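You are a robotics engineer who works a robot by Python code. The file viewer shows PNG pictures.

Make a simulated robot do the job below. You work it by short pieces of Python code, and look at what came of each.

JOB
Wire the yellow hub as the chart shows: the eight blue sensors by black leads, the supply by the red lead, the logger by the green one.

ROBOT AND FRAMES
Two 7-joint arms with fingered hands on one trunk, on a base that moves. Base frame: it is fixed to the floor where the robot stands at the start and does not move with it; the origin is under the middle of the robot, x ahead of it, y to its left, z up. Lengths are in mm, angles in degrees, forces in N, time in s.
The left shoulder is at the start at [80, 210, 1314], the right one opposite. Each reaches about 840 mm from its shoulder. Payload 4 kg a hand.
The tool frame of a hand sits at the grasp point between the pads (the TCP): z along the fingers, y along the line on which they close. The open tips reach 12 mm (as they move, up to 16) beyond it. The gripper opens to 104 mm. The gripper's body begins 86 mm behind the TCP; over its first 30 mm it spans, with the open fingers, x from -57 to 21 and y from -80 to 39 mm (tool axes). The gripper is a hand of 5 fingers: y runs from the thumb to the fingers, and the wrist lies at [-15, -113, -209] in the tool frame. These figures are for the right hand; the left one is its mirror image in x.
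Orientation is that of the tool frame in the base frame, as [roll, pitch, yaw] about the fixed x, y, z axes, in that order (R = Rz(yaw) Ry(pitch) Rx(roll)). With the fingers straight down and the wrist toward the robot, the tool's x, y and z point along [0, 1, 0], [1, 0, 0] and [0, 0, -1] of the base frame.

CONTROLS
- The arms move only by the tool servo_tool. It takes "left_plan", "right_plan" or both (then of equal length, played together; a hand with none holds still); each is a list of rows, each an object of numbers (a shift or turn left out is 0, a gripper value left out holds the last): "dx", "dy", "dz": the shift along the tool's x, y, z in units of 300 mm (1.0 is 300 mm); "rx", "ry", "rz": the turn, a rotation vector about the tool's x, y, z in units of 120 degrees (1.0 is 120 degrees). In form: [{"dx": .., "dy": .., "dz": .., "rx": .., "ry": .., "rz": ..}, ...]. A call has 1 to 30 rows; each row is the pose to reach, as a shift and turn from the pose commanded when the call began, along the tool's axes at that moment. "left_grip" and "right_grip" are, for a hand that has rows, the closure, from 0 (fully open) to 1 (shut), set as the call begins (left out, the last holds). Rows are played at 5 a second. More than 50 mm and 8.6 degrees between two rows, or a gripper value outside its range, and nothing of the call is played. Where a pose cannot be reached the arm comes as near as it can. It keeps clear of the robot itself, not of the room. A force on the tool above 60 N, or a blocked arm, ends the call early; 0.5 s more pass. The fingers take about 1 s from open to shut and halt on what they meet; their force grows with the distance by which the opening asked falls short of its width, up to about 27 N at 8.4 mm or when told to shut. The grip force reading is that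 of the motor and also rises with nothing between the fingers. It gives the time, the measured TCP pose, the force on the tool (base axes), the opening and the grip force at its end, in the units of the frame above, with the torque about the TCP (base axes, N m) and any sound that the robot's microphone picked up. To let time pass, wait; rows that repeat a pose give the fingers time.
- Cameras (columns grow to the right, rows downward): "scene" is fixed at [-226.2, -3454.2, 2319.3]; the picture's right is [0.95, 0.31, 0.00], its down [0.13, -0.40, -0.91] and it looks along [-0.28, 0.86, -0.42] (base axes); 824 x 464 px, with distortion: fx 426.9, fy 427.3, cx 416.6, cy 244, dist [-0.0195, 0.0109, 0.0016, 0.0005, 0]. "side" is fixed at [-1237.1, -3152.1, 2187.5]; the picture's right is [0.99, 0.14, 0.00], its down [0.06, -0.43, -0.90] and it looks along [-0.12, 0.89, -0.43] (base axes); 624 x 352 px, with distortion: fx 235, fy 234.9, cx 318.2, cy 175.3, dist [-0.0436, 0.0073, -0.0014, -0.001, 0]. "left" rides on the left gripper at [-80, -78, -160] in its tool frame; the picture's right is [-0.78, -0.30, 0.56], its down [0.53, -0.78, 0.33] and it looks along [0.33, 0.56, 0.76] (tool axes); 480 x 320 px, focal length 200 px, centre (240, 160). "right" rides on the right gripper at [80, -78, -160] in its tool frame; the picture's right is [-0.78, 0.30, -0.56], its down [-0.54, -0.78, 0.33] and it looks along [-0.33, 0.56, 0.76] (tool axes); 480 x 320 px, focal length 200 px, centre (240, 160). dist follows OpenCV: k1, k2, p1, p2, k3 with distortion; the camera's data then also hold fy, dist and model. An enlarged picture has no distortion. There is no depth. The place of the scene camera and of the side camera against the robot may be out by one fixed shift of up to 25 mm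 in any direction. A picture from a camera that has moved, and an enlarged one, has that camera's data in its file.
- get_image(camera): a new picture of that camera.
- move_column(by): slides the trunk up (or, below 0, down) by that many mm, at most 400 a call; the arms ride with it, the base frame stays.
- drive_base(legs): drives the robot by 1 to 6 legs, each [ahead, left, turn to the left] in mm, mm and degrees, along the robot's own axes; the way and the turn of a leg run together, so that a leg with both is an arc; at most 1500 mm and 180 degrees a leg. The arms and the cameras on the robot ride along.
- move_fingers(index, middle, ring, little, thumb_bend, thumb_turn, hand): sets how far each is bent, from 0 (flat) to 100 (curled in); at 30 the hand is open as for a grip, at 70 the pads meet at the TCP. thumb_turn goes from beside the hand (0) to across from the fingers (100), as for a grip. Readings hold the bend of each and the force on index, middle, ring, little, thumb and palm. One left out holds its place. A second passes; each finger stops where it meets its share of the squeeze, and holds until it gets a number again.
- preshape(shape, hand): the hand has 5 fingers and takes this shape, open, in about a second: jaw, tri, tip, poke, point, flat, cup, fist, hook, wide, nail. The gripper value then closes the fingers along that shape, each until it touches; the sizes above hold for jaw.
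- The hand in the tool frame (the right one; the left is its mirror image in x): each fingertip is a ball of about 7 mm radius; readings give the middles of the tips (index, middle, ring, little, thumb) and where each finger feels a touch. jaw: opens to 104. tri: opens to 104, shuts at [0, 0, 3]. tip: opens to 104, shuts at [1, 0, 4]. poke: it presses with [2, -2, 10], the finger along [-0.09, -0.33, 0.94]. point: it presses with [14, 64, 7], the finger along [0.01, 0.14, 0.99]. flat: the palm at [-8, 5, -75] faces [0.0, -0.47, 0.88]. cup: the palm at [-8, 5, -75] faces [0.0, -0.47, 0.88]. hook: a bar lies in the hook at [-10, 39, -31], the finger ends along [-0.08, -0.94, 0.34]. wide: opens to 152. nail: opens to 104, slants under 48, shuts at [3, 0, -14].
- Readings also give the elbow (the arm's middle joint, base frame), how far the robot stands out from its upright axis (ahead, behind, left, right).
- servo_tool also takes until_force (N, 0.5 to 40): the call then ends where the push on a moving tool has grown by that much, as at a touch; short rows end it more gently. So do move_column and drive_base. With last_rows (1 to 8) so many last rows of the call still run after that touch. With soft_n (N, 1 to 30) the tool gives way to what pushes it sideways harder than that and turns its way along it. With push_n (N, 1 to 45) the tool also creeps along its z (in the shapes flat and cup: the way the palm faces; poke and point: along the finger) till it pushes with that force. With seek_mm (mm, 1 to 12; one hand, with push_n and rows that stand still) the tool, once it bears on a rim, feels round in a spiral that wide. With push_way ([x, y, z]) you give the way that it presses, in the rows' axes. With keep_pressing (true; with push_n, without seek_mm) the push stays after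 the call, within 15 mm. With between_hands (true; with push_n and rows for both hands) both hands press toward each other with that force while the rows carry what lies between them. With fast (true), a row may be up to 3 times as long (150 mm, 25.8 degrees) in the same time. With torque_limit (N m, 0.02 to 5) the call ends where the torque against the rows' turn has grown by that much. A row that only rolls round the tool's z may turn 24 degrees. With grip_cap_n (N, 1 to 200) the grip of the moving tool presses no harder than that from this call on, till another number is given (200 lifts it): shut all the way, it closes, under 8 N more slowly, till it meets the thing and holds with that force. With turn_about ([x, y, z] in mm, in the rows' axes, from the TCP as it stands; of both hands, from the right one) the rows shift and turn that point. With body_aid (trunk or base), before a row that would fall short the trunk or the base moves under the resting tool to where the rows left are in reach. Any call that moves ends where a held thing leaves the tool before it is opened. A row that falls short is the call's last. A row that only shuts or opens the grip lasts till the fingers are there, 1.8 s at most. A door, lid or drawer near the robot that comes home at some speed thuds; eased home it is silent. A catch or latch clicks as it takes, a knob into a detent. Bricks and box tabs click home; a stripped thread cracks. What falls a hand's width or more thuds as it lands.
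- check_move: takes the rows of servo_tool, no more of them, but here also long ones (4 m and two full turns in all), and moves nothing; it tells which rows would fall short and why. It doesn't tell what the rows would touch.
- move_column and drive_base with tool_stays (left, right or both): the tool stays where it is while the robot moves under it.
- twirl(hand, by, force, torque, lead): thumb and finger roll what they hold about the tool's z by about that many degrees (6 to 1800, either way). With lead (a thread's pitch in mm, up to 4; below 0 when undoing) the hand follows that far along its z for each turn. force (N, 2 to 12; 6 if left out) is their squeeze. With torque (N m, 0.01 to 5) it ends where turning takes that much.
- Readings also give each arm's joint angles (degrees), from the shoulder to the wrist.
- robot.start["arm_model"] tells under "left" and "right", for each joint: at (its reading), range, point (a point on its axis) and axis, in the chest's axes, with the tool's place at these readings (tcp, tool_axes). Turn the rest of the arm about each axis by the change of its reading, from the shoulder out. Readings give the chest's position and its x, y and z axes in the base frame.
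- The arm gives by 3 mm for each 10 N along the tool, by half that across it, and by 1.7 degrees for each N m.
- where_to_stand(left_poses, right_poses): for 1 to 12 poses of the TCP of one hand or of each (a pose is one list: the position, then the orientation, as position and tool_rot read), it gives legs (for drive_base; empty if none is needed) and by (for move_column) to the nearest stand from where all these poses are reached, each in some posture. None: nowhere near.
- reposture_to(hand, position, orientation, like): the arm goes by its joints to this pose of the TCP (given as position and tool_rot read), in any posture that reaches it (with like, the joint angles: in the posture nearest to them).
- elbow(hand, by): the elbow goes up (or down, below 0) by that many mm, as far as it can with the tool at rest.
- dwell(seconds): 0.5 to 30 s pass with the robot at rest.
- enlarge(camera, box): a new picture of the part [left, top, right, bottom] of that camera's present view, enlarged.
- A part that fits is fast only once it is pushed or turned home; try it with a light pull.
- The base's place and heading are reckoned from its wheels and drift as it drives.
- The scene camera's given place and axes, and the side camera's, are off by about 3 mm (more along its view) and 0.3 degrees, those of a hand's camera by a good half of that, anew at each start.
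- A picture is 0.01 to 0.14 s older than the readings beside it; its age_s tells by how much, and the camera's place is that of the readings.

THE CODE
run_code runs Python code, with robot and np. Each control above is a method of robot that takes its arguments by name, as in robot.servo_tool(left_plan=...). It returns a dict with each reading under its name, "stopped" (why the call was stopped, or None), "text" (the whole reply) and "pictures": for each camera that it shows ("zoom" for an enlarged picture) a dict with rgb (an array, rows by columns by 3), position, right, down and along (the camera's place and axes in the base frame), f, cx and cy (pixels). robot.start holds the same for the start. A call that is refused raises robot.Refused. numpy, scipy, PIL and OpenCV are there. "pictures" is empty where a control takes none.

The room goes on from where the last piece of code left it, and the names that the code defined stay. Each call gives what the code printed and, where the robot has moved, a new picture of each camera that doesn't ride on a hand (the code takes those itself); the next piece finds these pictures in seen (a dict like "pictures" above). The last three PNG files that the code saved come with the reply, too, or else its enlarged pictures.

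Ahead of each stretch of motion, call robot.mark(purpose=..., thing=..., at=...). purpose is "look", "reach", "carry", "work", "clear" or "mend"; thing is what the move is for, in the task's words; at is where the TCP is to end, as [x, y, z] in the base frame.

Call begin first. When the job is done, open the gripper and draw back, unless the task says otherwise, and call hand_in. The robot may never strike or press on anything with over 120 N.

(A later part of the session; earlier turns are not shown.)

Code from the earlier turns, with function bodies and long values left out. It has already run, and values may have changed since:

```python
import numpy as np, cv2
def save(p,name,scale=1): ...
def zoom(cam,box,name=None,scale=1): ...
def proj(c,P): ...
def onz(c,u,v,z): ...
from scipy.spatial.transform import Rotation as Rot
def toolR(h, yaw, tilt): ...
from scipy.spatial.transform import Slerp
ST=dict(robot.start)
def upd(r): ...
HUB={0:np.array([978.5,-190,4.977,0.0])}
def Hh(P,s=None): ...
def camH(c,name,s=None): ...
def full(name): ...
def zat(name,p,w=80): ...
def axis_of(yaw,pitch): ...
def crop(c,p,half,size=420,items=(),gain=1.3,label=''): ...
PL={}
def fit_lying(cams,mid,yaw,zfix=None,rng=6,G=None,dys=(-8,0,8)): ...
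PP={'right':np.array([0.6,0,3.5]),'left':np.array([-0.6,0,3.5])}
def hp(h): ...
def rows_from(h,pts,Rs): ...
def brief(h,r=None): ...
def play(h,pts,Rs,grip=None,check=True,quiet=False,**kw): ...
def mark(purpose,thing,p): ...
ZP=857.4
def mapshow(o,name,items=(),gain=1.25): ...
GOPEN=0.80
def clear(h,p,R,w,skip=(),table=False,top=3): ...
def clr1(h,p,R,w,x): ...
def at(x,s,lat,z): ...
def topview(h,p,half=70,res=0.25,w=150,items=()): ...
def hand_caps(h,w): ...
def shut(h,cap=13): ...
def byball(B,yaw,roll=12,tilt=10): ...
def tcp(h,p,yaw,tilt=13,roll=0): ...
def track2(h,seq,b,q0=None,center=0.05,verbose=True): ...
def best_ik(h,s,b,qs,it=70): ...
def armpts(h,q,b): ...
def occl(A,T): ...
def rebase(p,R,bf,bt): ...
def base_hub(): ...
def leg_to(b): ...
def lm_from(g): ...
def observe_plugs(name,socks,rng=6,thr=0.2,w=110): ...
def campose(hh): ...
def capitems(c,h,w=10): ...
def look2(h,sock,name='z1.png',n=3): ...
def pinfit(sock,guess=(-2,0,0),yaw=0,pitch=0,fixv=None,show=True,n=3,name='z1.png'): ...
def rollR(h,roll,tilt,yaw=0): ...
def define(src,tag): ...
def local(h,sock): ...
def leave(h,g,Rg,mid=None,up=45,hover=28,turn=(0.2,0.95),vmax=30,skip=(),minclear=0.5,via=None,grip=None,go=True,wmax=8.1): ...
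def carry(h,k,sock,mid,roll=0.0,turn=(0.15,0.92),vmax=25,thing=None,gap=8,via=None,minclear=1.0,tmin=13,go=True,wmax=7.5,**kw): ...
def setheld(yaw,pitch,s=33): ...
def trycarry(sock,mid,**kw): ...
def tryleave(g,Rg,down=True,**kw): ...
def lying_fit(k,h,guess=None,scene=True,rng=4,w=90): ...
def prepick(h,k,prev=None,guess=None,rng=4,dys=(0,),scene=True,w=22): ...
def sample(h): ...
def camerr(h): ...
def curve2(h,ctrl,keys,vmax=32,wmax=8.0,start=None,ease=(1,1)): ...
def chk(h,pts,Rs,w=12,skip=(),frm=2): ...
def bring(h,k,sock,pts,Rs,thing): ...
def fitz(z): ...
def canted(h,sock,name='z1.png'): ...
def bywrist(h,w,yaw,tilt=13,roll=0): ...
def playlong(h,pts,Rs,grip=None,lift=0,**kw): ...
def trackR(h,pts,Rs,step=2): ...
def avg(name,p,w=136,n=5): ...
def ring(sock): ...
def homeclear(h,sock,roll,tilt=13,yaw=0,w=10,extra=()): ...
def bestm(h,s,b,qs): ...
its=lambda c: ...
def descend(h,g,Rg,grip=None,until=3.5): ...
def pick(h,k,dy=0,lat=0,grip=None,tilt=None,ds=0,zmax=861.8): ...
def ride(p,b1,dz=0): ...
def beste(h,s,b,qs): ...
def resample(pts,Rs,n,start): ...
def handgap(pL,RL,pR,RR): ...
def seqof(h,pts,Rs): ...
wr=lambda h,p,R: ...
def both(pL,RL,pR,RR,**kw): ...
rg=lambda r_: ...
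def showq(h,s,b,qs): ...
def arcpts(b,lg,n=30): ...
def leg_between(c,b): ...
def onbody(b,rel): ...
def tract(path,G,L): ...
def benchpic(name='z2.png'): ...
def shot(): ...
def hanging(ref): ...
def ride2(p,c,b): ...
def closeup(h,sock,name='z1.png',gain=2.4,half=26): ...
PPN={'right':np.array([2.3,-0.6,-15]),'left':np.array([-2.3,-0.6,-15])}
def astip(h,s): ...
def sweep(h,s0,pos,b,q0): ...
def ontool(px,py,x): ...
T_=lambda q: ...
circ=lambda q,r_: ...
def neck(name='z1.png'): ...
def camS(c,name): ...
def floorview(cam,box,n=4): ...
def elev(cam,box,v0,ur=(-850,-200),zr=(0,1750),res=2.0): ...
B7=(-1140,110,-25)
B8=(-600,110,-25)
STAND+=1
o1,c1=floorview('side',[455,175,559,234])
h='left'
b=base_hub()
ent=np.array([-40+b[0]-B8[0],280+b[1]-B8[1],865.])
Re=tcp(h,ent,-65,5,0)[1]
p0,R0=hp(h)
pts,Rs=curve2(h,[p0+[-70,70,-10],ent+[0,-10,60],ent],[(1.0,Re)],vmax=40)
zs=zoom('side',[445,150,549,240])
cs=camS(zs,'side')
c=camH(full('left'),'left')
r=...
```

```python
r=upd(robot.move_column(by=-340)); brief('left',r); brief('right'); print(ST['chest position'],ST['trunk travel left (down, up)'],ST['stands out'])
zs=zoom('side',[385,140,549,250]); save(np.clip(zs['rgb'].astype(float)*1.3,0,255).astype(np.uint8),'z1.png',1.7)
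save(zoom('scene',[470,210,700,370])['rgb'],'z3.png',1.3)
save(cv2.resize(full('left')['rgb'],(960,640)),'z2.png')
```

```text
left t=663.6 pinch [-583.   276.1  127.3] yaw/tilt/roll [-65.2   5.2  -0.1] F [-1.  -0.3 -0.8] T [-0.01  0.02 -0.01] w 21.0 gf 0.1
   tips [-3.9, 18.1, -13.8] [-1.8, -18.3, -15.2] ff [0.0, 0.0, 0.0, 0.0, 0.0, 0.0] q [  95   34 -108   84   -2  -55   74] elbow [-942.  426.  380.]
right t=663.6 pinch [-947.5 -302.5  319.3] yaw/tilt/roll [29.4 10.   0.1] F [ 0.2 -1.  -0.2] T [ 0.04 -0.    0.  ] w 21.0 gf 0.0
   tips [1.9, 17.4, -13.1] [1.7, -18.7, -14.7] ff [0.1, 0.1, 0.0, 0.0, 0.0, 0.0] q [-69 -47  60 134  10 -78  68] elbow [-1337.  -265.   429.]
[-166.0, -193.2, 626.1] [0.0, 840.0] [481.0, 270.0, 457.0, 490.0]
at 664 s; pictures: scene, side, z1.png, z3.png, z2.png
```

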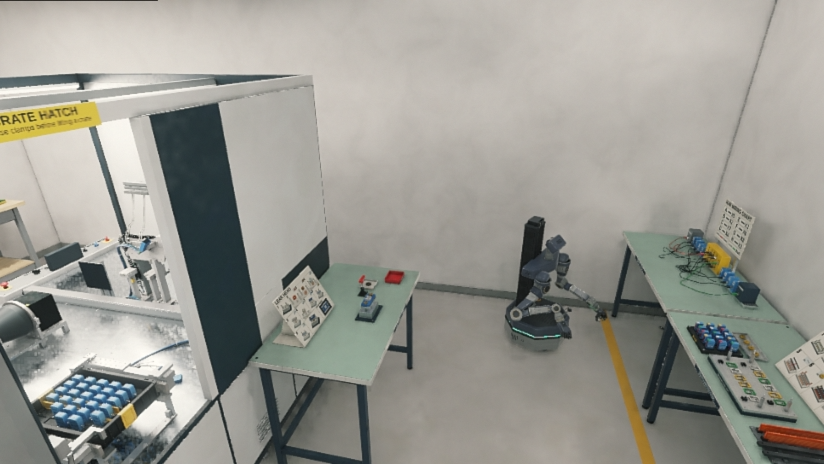

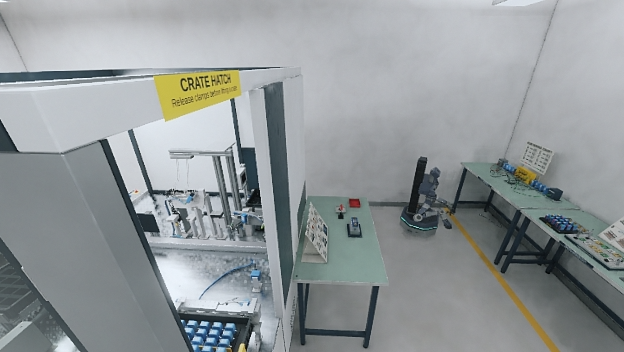

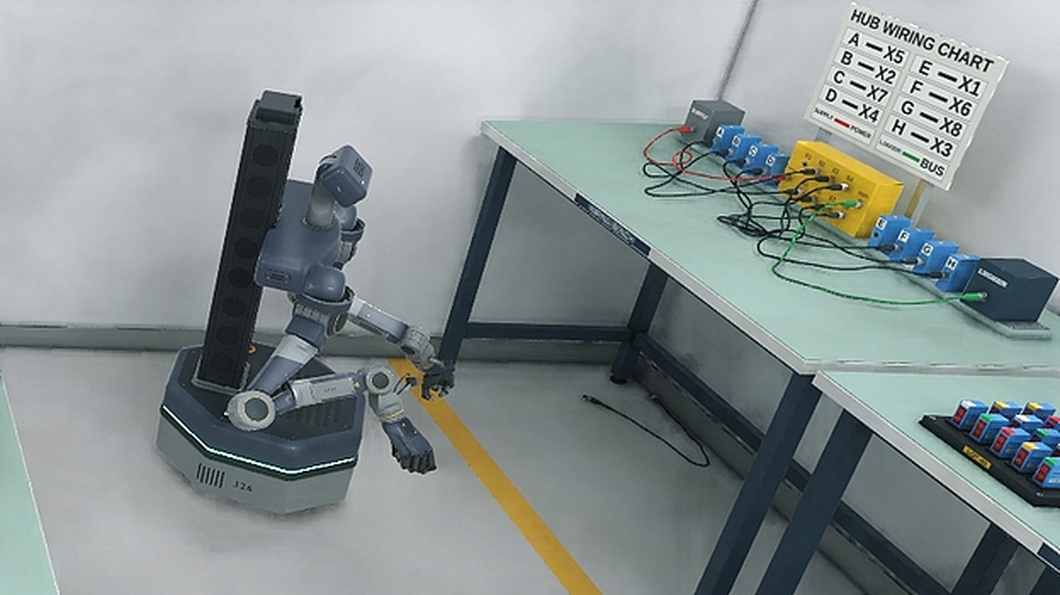

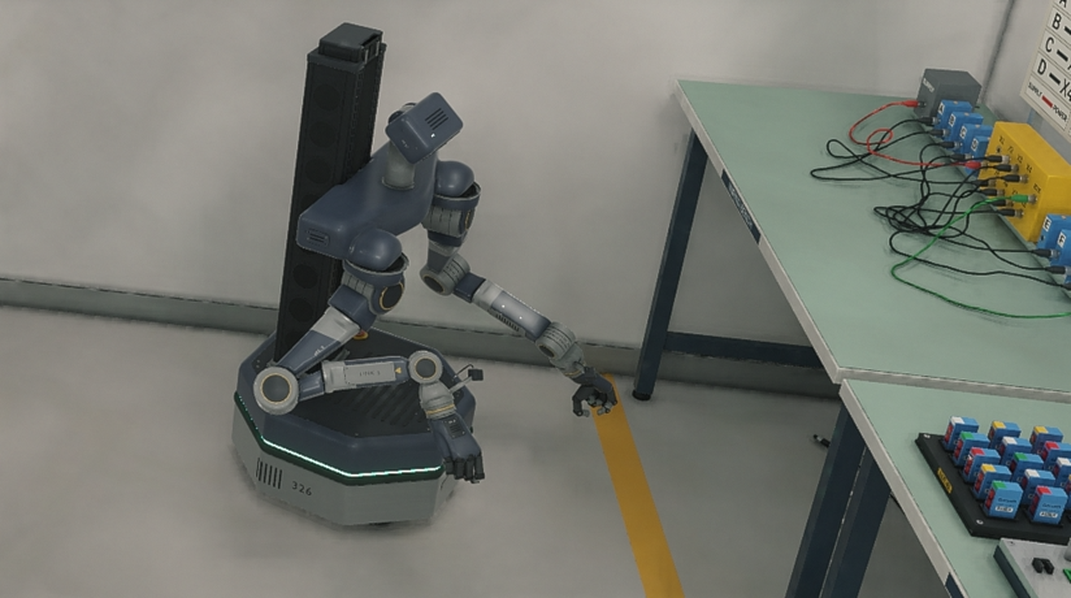

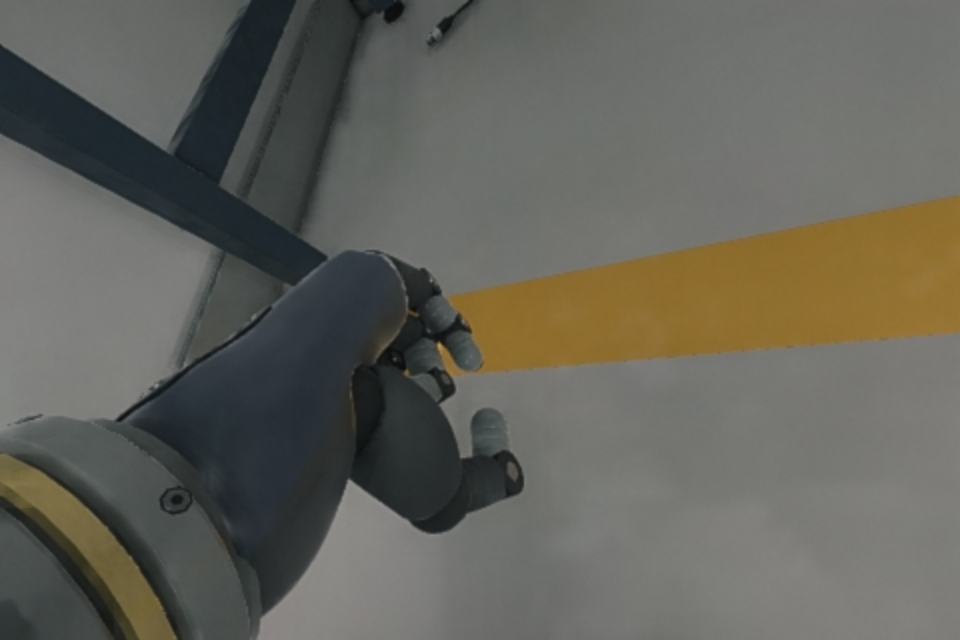

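```python
def onv(c,px,py,v):
    d=c['along']+c['right']*(px-c['cx'])/c['f']+c['down']*(py-c['cy'])/c['f']; return c['position']+d*(v-c['position'][1])/d[1]
b=base_hub(); hd=np.array([b[0]+60,b[1]-15,900.])
ca=camS(zat('scene',hd,60),'scene'); uv=proj(camS(full('side'),'side'),hd); cb=camS(zoom('side',[uv[0]-18,uv[1]-10,uv[0]+18,uv[1]+10]),'side')
it=lambda du:[(np.array([[b[0]+u_+du,b[1]-70,z_] for z_ in (780,1000)]),(255,255,0)) for u_ in (100,150)]+[(np.array([[b[0]+u_,b[1]-70,z_] for u_ in (-50,200)]),(255,0,0)) for z_ in (820,850)]
p,R=hp('left'); cc=camS(zat('scene',p,60),'scene'); tips=np.array(ST['left_fingertips']); th=np.linspace(0,2*np.pi,20)
itt=[(p+R@(t-PP['left'])+7*np.c_[np.cos(th),0*th,np.sin(th)],(0,255,255)) for t in tips[[0,4]]]
save(np.hstack([crop(ca,hd,170,460,it(0)),crop(cb,hd,170,460,it(19)),crop(cc,p+[0,0,20],70,460,itt,gain=2)]),'z1.png')
c=camH(zat('left',[0,455,7],70),'left'); x,sc=fit_lying([c],np.array([-10,457,7.4]),129,zfix=7.4,rng=14,dys=(-8,0,8)); print(x.round(1),sc)
c=camH(full('left'),'left'); print('yellow',[onz(c,*q,0).round(0) for q in ((226,148),(479,98),(230,187),(479,167))]); cc=camS(zoom('scene',[590,300,660,420]),'scene')
save(cc['rgb'],'z2.png')
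```

```text
[-11.  457.1   7.4 127.4  -0.6] 0.43342467097343534
yellow [array([-454.,  387.,    0.]), array([-452.,   51.,    0.]), array([-532.,  370.,    0.]), array([-532.,   73.,    0.])]
at 664 s; pictures: z1.png, z2.png
```

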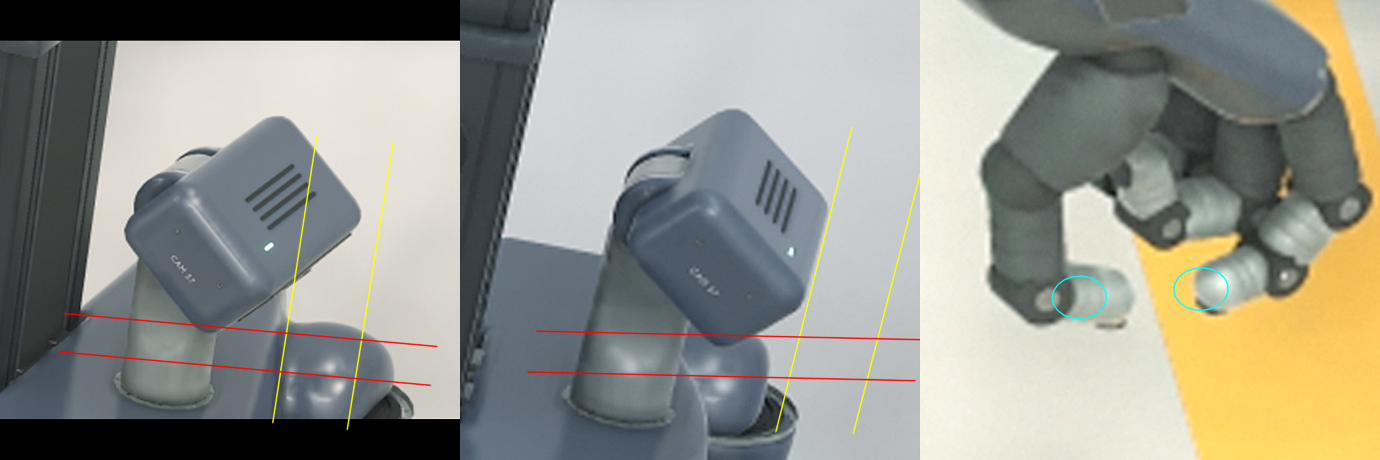

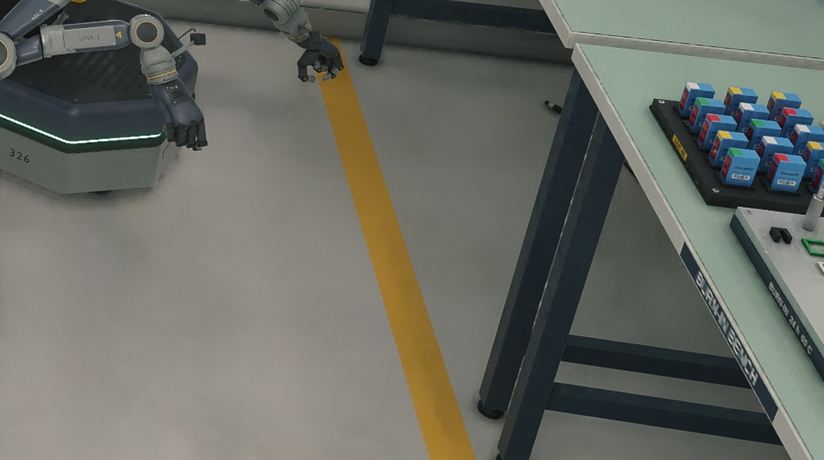

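```python
B8=(-608,110,-24.85); lg=leg_to(B8); print(lg)
mark('mend','black lead that fell behind the bench',ride2(hp('left')[0],base_hub(),B8))
r=upd(robot.drive_base(legs=[lg])); STAND+=1; HUB[STAND]=HUB[STAND-1].copy(); brief('left',r); brief('right'); print(base_hub())
save(cv2.resize(full('left')['rgb'],(960,640)),'z2.png')
save(zoom('scene',[570,220,720,350])['rgb'],'z3.png',1.3)
```

```text
[482.5, 229.6, -0.0]
left t=666.5 pinch [-45.7 288.6 126.6] yaw/tilt/roll [-64.7   5.1  -0.1] F [0.3 0.6 0.2] T [-0.01 -0.01 -0.05] w 21.0 gf 0.1
   tips [-3.9, 18.1, -13.8] [-1.8, -18.3, -15.2] ff [0.0, 0.0, 0.0, 0.0, 0.0, 0.0] q [  95   34 -108   84   -2  -55   74] elbow [-408.  438.  376.]
right t=666.5 pinch [-406.4 -293.8  318.7] yaw/tilt/roll [30.   9.9  0.2] F [ 0.6 -0.3 -0.5] T [0.01 0.01 0.  ] w 21.0 gf 0.0
   tips [1.9, 17.4, -13.1] [1.7, -18.7, -14.7] ff [0.0, 0.0, 0.1, 0.0, 0.0, 0.1] q [-68 -47  60 134  10 -78  68] elbow [-796. -261.  428.]
[-607.86469496  111.75244658  -24.44828286]
at 666 s; pictures: scene, side, z2.png, z3.png
```

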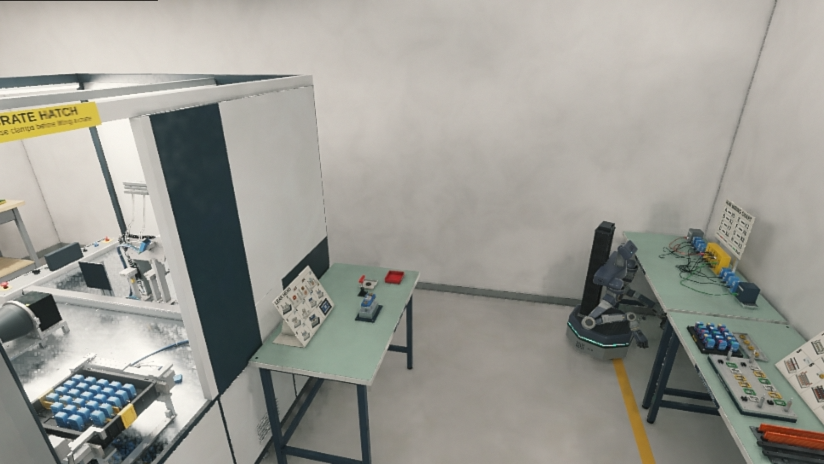

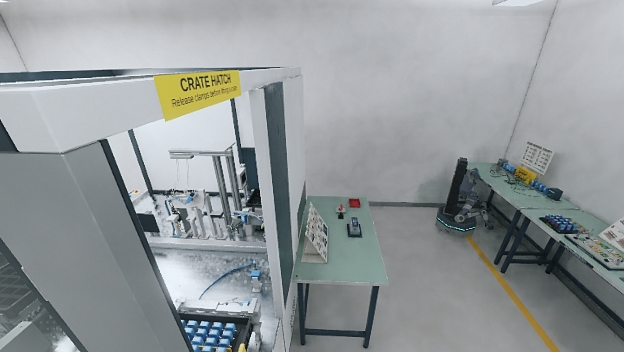

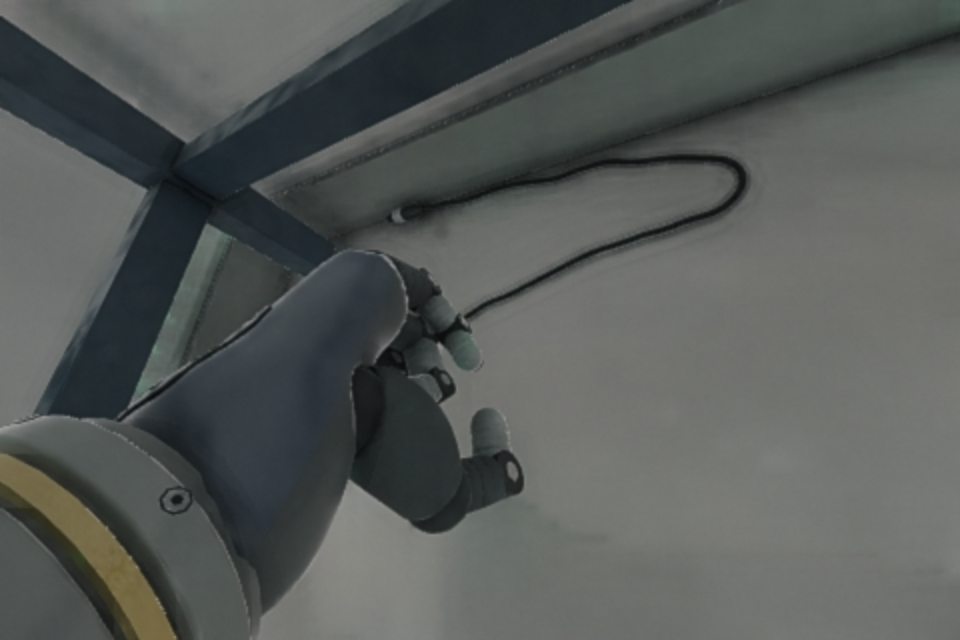

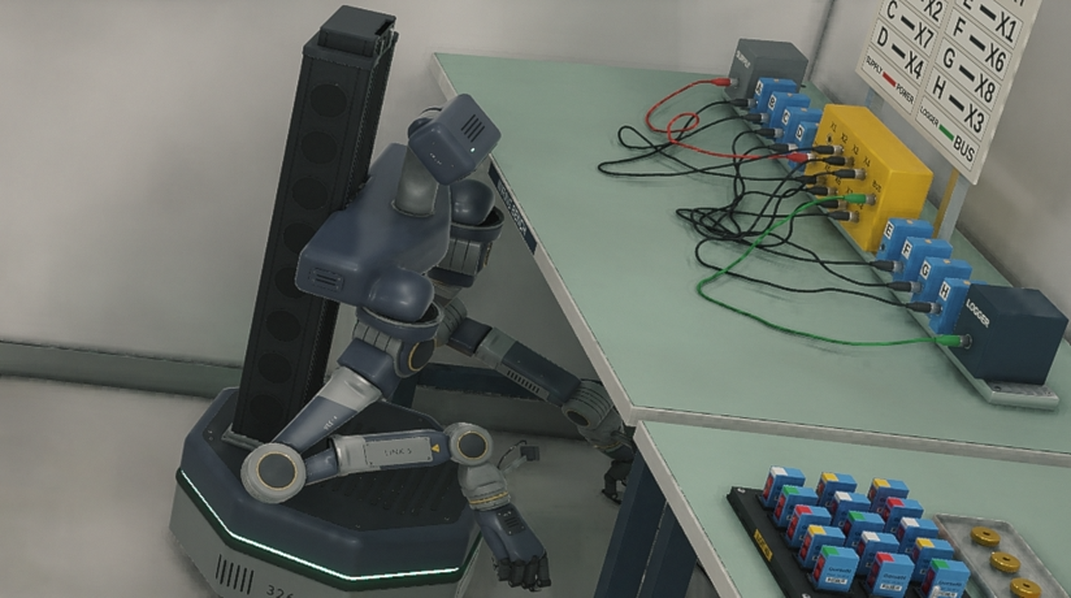

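```python
h='left'; ZB=ZP; xg=np.array([-9.,456.5,7.4,128.5,0]); a=axis_of(xg[3],0); g=xg[:3]-6*a; yd=axis_of(xg[3]-90,0)
hov=g-22*yd+[0,0,66]; Rg=toolR(h,xg[3]-180,5)
pts,Rs=curve2(h,[[-40,390,120],hov],[(1.0,Rg)],vmax=30)
print(robot.check_move(left_plan=rows_from(h,pts,Rs))['text'].split('\n')[0]); trackR(h,pts,Rs)
mark('mend','black lead that fell behind the bench',g)
r=play(h,pts,Rs); sample(h); print(ST['chest position'],camerr(h).round(1))
save(np.clip(cv2.resize(full('left')['rgb'],(960,640)).astype(float)*1.5,0,255).astype(np.uint8),'z2.png')
ZP=7.4; PL['K8a']=xg.copy(); im=lying_fit('K8a',h,scene=False,rng=10); save(im,'z1.png',2); ZP=ZB
```

```text
every row is in reach
[(0, 11), (0, 9), (0, 8), (0, 11), (0, 13), (0, 13)] [  94.   40. -103.   62.    5.  -39.   79.]
left t=669.4 pinch [-22.4 438.5  73.2] yaw/tilt/roll [-51.7   5.3   0.1] F [-0.5 -0.6  0.6] T [-0.01  0.01  0.01] w 21.0 gf 0.0
   tips [-3.9, 18.1, -13.8] [-1.8, -18.3, -15.2] ff [0.1, 0.0, 0.0, 0.0, 0.0, 0.0] q [ 94  38 -99  62   4 -39  74] elbow [-403.  451.  389.]
   >> left joints allow a turn about the tool's z of: [100.0, -90.0]
[367.7, -132.5, 626.5] [ 0.2 -1.1 -1.1]
K8a first fit [ -0.7 457.6   7.4 128.7   1.1] 0.43 | hand camera [ -0.6 457.5   7.4 128.5   0.8] good 0.93
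at 669 s; pictures: scene, side, z2.png, z1.png
```

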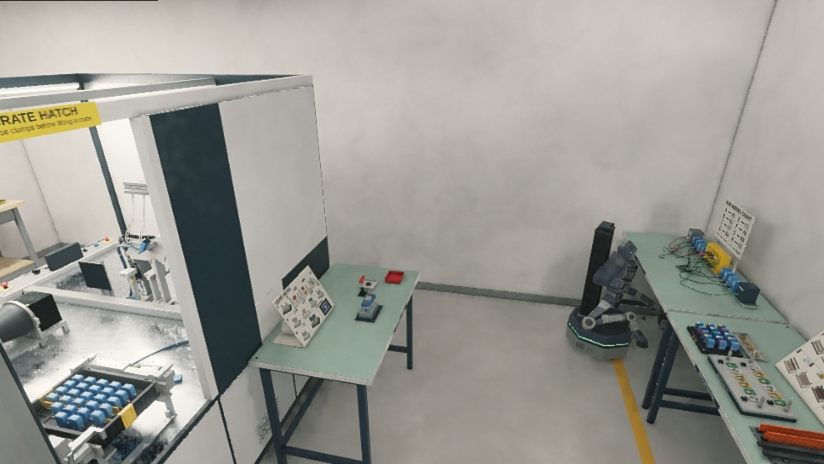

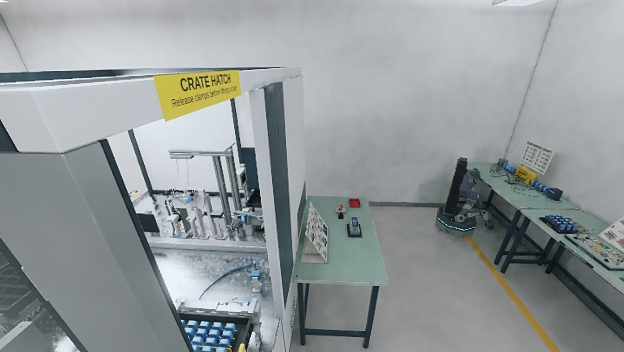

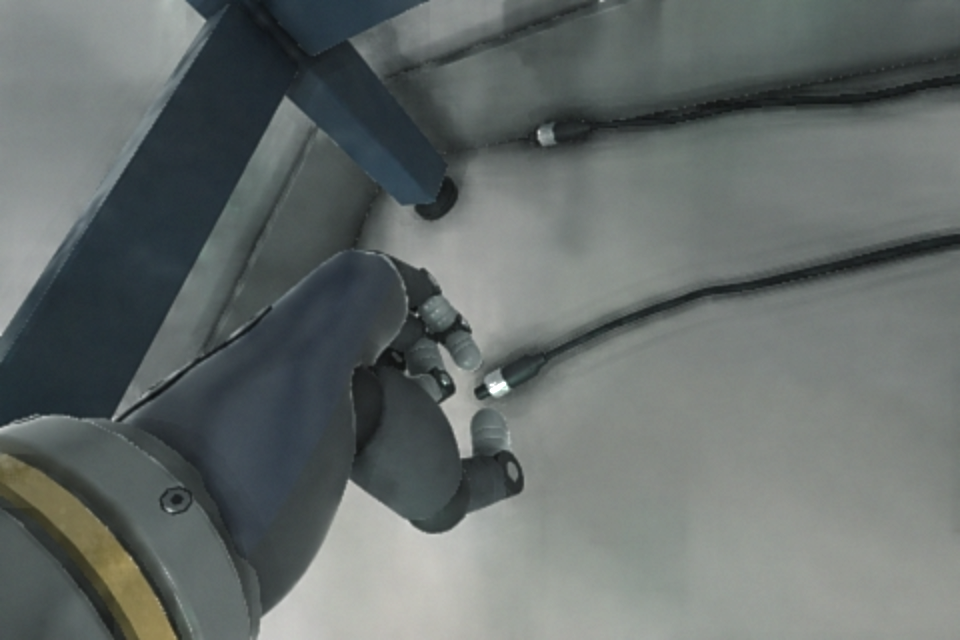

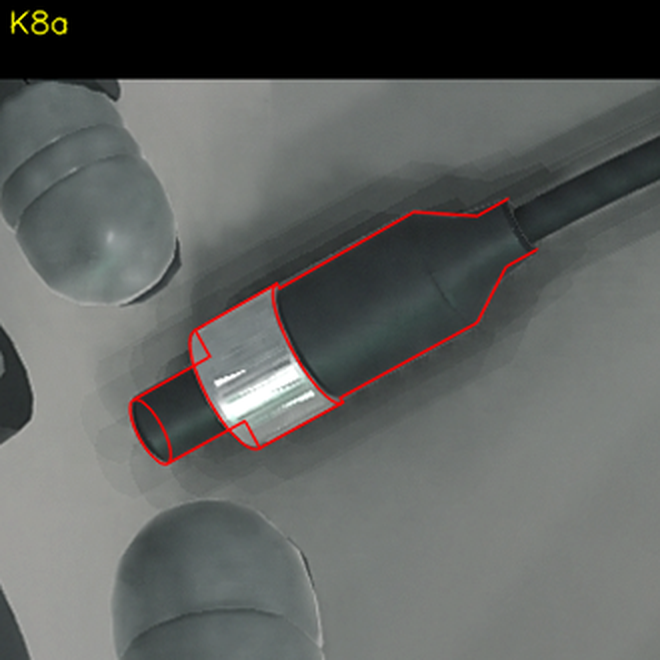

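```python
x=PL['K8a']; a=axis_of(x[3],0); ce=camerr(h); g=x[:3]-7*a-np.r_[ce[:2],0]; Rg=toolR(h,x[3]-180,3)
p0,R0=hp(h); sl=Slerp([0,1],Rot.from_matrix([R0,Rg]))
zs=[68,59,50,42,35,29,24,19.5,15.5,12,9.7,8,6.8,5.8,4.8]; fr=[.12,.35,.6,.8,.93,1]+[1]*9
pts=[np.r_[p0[:2]+(g[:2]-p0[:2])*f,z] for f,z in zip(fr,zs)]; Rs=[sl(f).as_matrix() for f in fr]; trackR(h,pts,Rs,4)
r=play(h,pts,Rs,until_force=3.5); sample(h); print(g.round(1),ST['chest position'])
def neck2(): return np.clip(cv2.resize(zoom('left',[200,160,290,220])['rgb'],(720,480)).astype(float)*1.9,0,255).astype(np.uint8)
N0=neck2(); save(N0,'z1.png')
```

```text
[(0, 14), (0, 27), (0, 32), (0, 30), (0, 30)] [ 71.  37. -86.  32.   2. -25.  79.]
left t=674.0 pinch [  4.3 451.3   8.7] yaw/tilt/roll [-51.3   2.9   0.2] F [0.2 0.4 0.9] T [ 0.05 -0.04 -0.01] w 21.0 gf 0.1
   tips [-3.9, 18.1, -13.8] [-1.8, -18.3, -15.2] ff [0.8, 0.0, 0.0, 0.0, 0.1, 0.0] q [ 71  38 -90  33   4 -26  82] elbow [-333.  418.  389.]
   >> left_touch: [[-4.9, 14.7, -7.4], -, -, -, -] | left joints allow a turn about the tool's z of: [20.0, -40.0] | stopped in row 15 (left hand): the force on the tool changed by as much as was asked; the commanded pose now lies on the row's line, as far along as the tool got
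[  3.6 453.1   7.4] [367.8, -132.6, 626.8]
at 674 s; pictures: scene, side, z1.png
```

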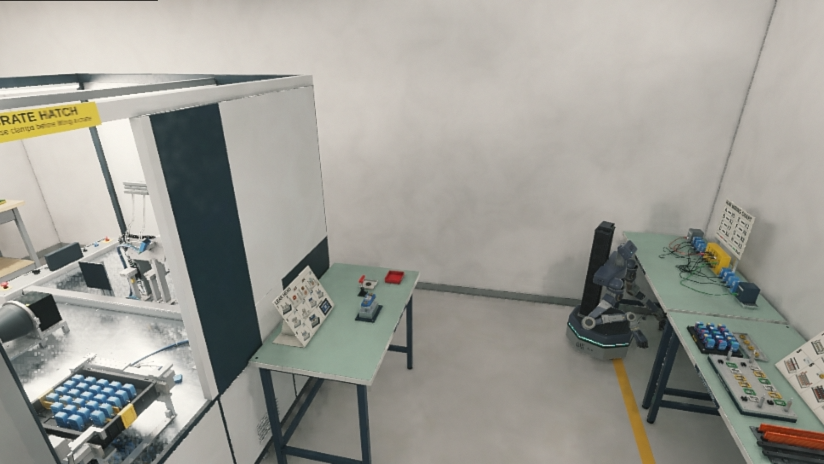

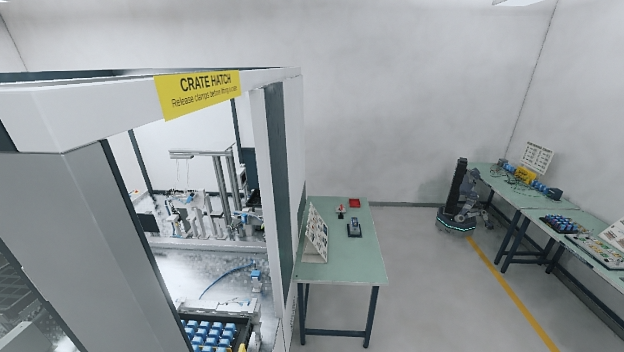

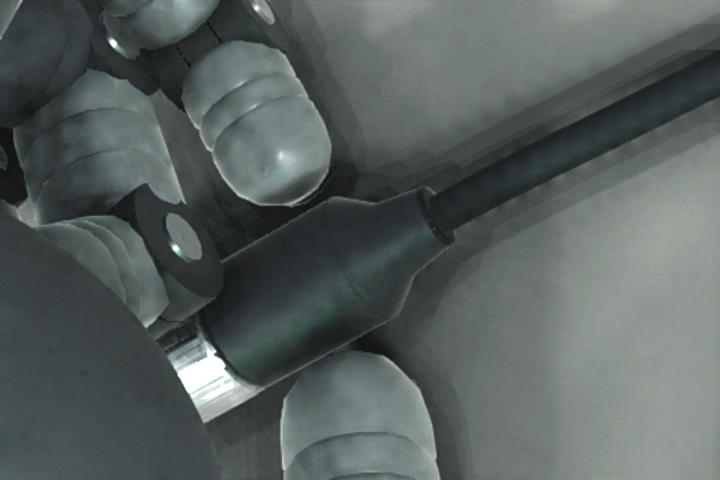

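```python
r=shut(h); sample(h); N1=neck2(); save(np.hstack([N0,N1]),'z1.png')
```

```text
left t=675.9 pinch [  5.  451.7   6. ] yaw/tilt/roll [-51.2   2.9   0.2] F [-2.   0.4  3.3] T [ 0.01 -0.03  0.02] w 9.6 gf 12.7
   tips [-3.6, 11.7, -14.0] [-2.0, -12.7, -15.3] ff [13.8, 0.0, 0.0, 0.0, 11.7, 0.0] q [ 71  38 -89  32   4 -26  82] elbow [-334.  416.  389.]
   >> left_mean force: [-1.01, 0.54, 3.21] | left_touch: [[-3.0, 8.2, -12.8], -, -, -, [-3.4, -7.8, -14.9]] | right_mean force: [0.11, -0.15, 0.18] | left joints allow a turn about the tool's z of: [20.0, -40.0]
at 676 s; pictures: scene, side, z1.png
```

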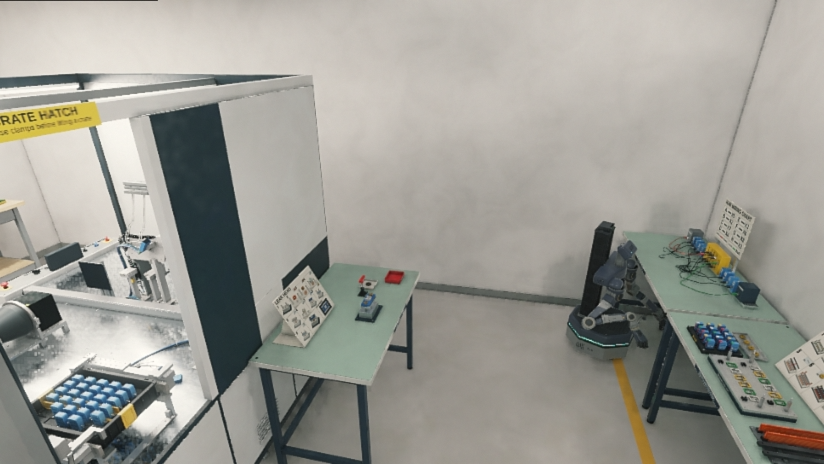

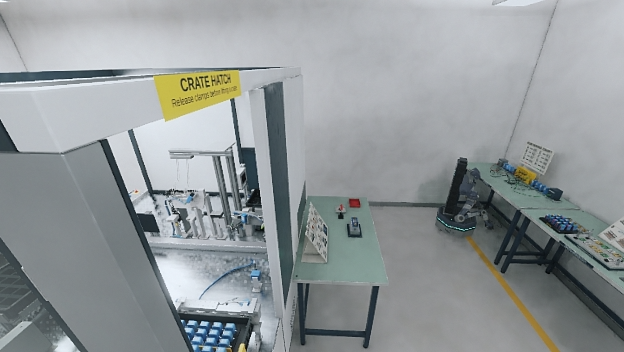

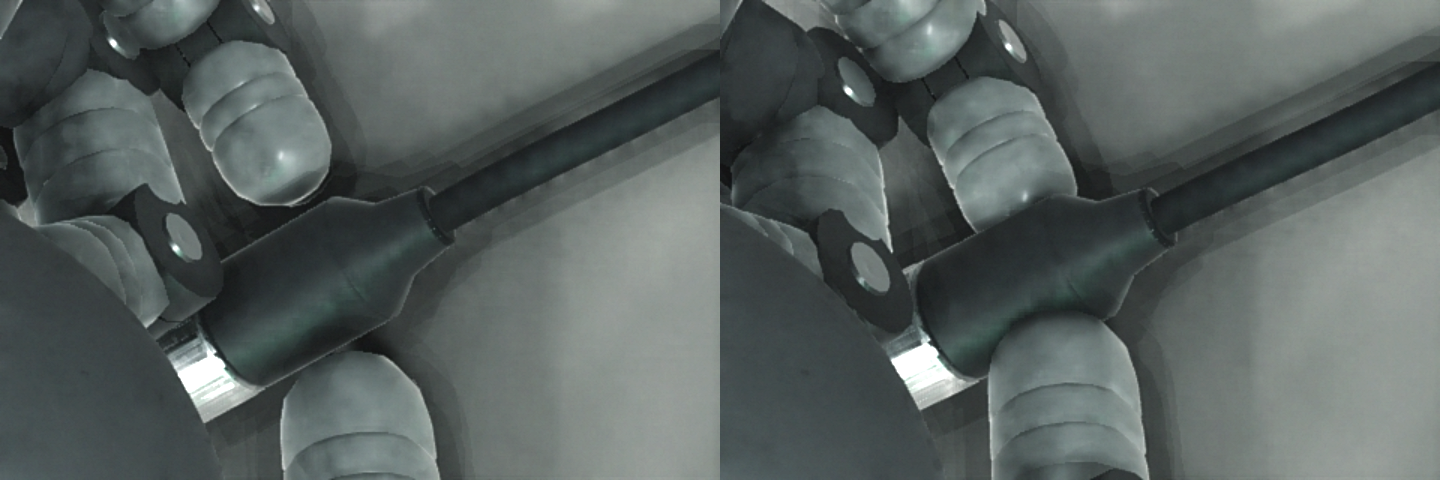

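```python
p0,R0=hp(h); e=np.array([-55,310,120.]); Re=tcp(h,e,-65,5,0)[1]
pts,Rs=curve2(h,[p0+[0,0,70],[-25,410,115],e],[(0.2,None),(1.0,Re)],vmax=20); trackR(h,pts,Rs,3)
mark('mend','black lead, up from the floor',e)
r=play(h,pts,Rs); sample(h); N2=neck2(); save(np.hstack([N1,N2]),'z1.png')
save(np.clip(cv2.resize(full('left')['rgb'],(960,640)).astype(float)*1.5,0,255).astype(np.uint8),'z2.png')
```

```text
[(0, 32), (0, 22), (0, 12), (0, 6), (0, 5), (0, 6)] [ 101.   35. -112.   84.   -2.  -51.   73.]
left t=679.1 pinch [-53.7 309.4 121.8] yaw/tilt/roll [-64.8   4.9  -0.4] F [ 0.1 -1.1  0.3] T [ 0.02 -0.02 -0.01] w 9.8 gf 13.1
   tips [-3.6, 11.7, -14.0] [-2.0, -12.7, -15.3] ff [10.6, 0.0, 0.1, 0.0, 10.6, 0.0] q [  98   37 -112   84    0  -52   75] elbow [-412.  454.  391.]
   >> left_touch: [[-3.6, 7.1, -13.8], -, -, -, [-2.5, -8.5, -15.7]] | left joints allow a turn about the tool's z of: [350.0, -150.0]
at 679 s; pictures: scene, side, z1.png, z2.png
```

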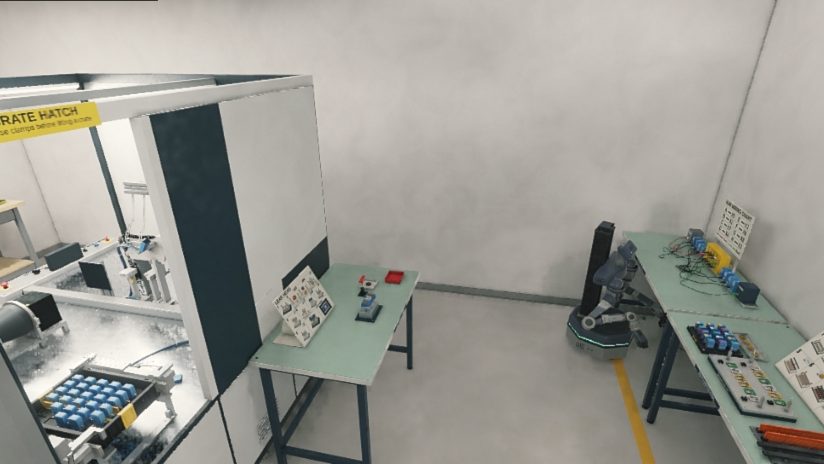

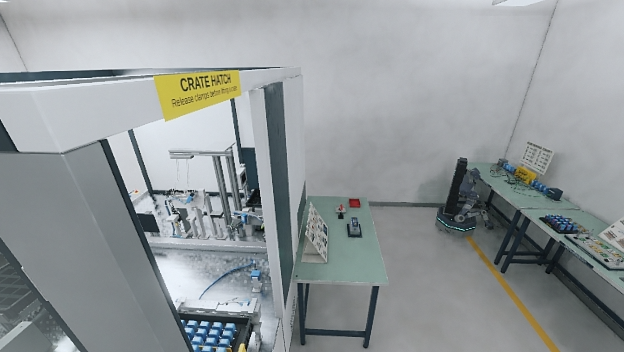

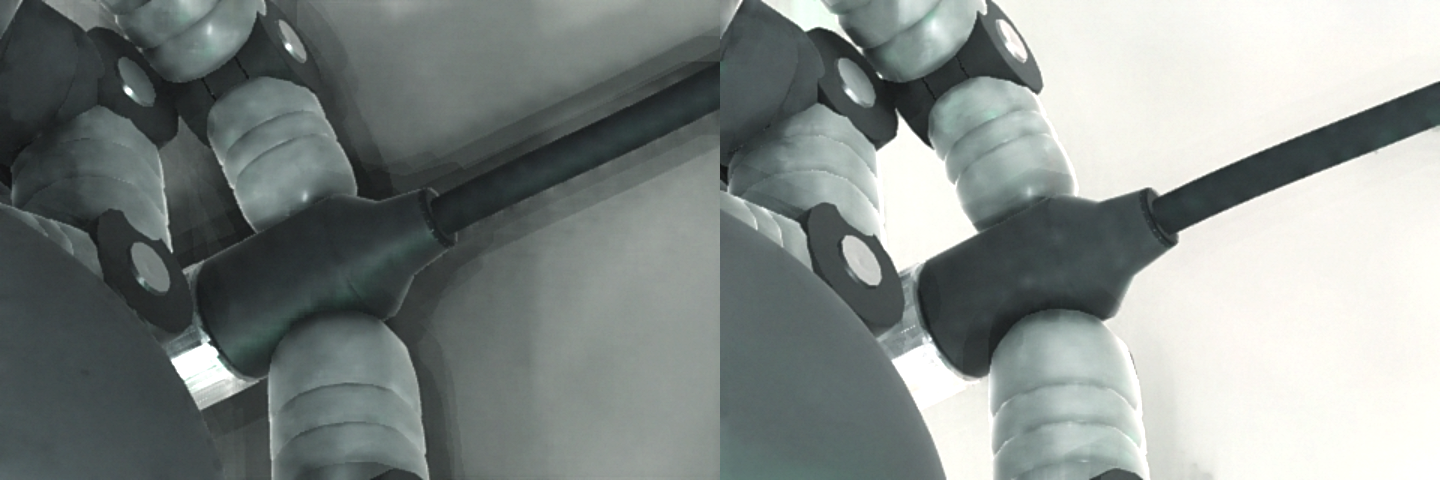

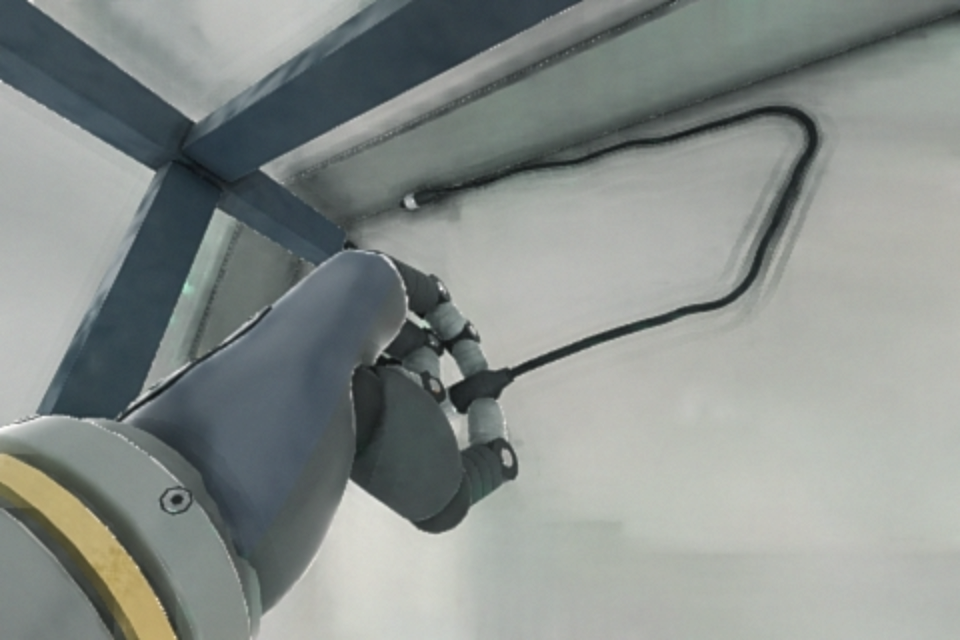

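```python
B9=(-1185,80,-24.45); lg=leg_to(B9); print(lg)
mark('mend','black lead, out from under the bench',ride2(hp('left')[0],base_hub(),B9))
r=upd(robot.drive_base(legs=[lg])); STAND+=1; HUB[STAND]=HUB[STAND-1].copy(); brief('left',r); print(base_hub())
N3=neck2(); save(np.hstack([N2,N3]),'z1.png')
zs=zoom('side',[385,140,549,250]); save(np.clip(zs['rgb'].astype(float)*1.3,0,255).astype(np.uint8),'z2.png',1.7)
```

```text
[-512.9, -266.2, -0.1]
left t=682.4 pinch [-625.6  285.   121.6] yaw/tilt/roll [-64.6   4.9  -0.5] F [-0.1  0.2 -0.5] T [0.02 0.03 0.04] w 9.8 gf 13.3
   tips [-3.6, 11.7, -14.0] [-3.6, -13.5, -14.7] ff [10.3, 0.0, 0.0, 0.0, 10.3, 0.0] q [  98   37 -112   84    0  -52   75] elbow [-983.  429.  393.]
   >> left_touch: [[-3.5, 6.4, -13.2], -, -, -, [-3.8, -7.9, -15.2]]
[-1176.66623214    79.94472269   -24.44828286]
at 683 s; pictures: scene, side, z1.png, z2.png
```

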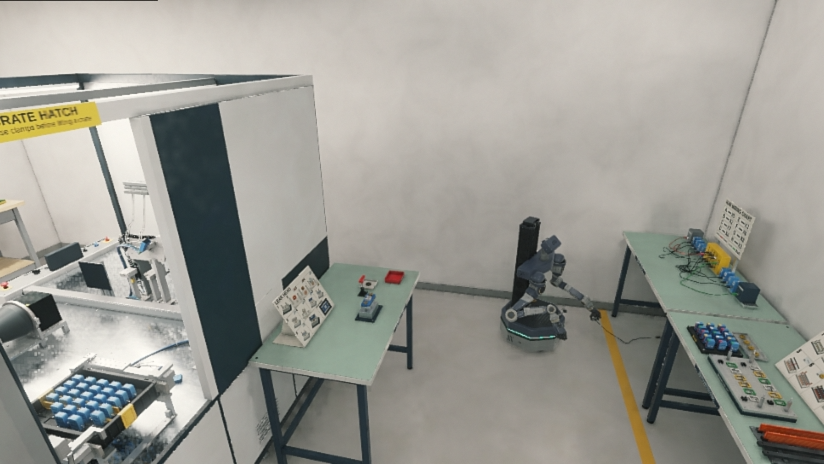

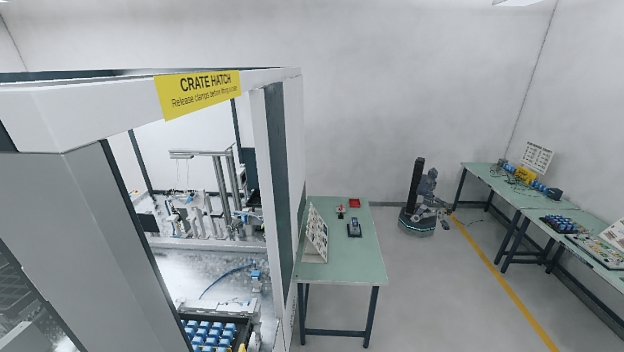

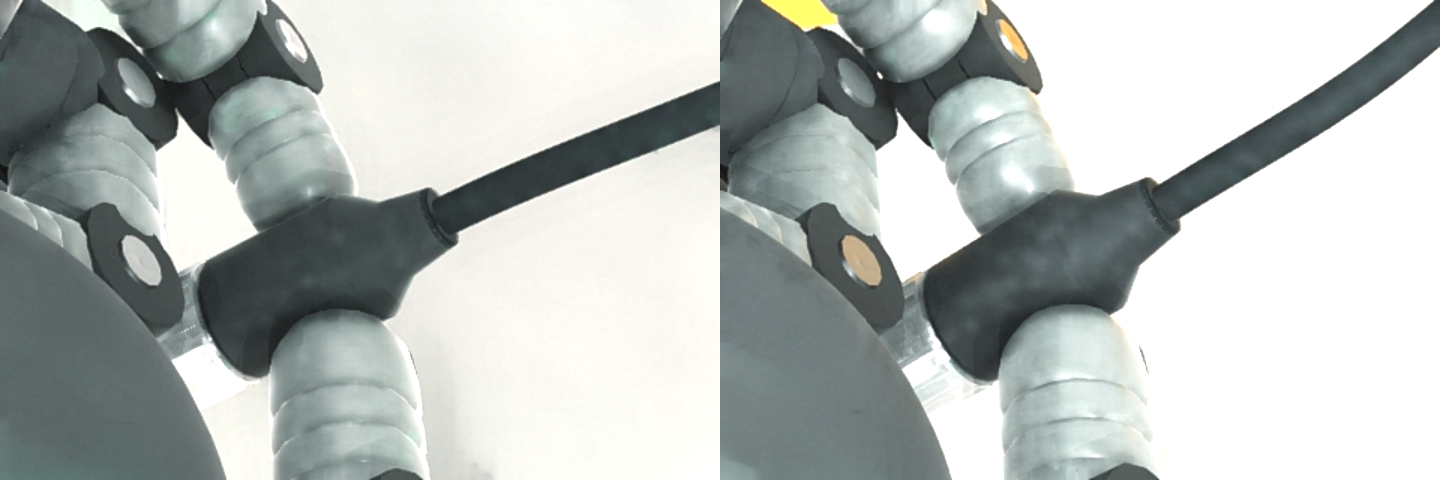

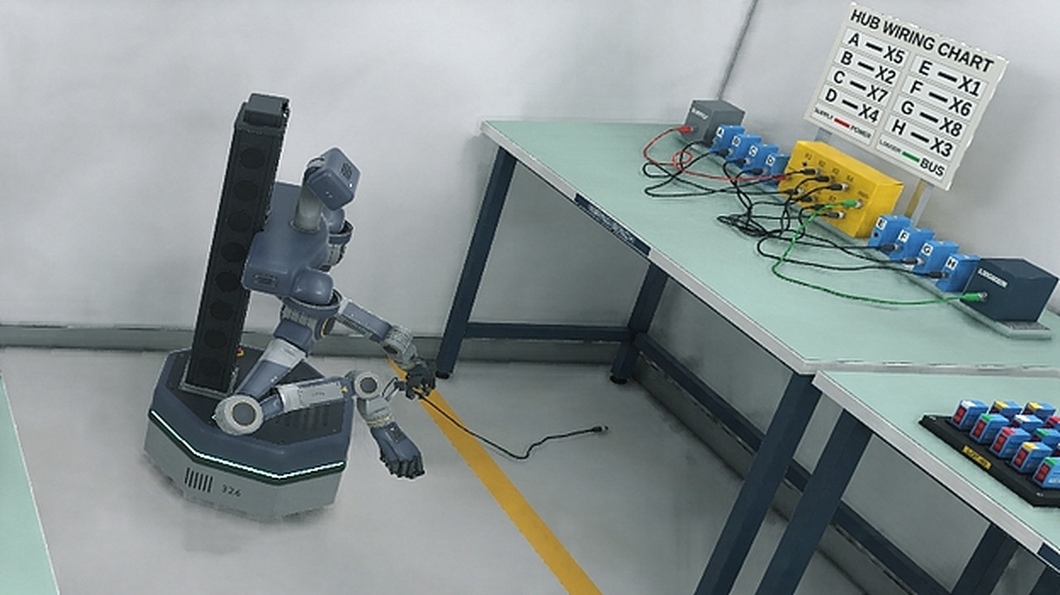

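```python
mark('mend','black lead, back up to the bench',hp('left')[0]+[0,0,740])
r=upd(robot.move_column(by=400)); brief('left',r)
if not r['stopped'] and ST['left_width']>7:
    r=upd(robot.move_column(by=340)); brief('left',r)
print(ST['chest position']); N4=neck2(); save(np.hstack([N3,N4]),'z1.png')
save(zoom('scene',[480,130,720,370])['rgb'],'z2.png',1.5)
```

```text
left t=688.1 pinch [-627.   284.6  519.8] yaw/tilt/roll [-64.6   4.9  -0.5] F [ 0.6 -0.3 -0.3] T [-0.01 -0.02  0.  ] w 9.8 gf 13.2
   tips [-3.6, 11.7, -14.0] [-2.9, -12.7, -16.2] ff [11.4, 0.0, 0.0, 0.1, 11.4, 0.1] q [  98   37 -112   84    0  -52   75] elbow [-985.  426.  792.]
   >> left_touch: [[-4.0, 7.1, -13.8], -, -, -, [-3.0, -9.1, -17.0]]
left t=692.8 pinch [-625.6  284.4  860. ] yaw/tilt/roll [-64.6   4.9  -0.5] F [ 0.1 -0.3 -0.7] T [ 0.    0.   -0.01] w 9.4 gf 13.2
   tips [-3.6, 11.7, -14.0] [-2.9, -12.7, -16.2] ff [11.4, 0.1, 0.0, 0.0, 11.3, 0.1] q [  98   37 -112   84    0  -52   75] elbow [-985.  428. 1131.]
   >> left_touch: [[-3.5, 6.2, -13.8], -, -, -, [-3.6, -7.9, -15.2]]
[-197.4, -217.1, 1365.8]
at 693 s; pictures: scene, side, z1.png, z2.png
```

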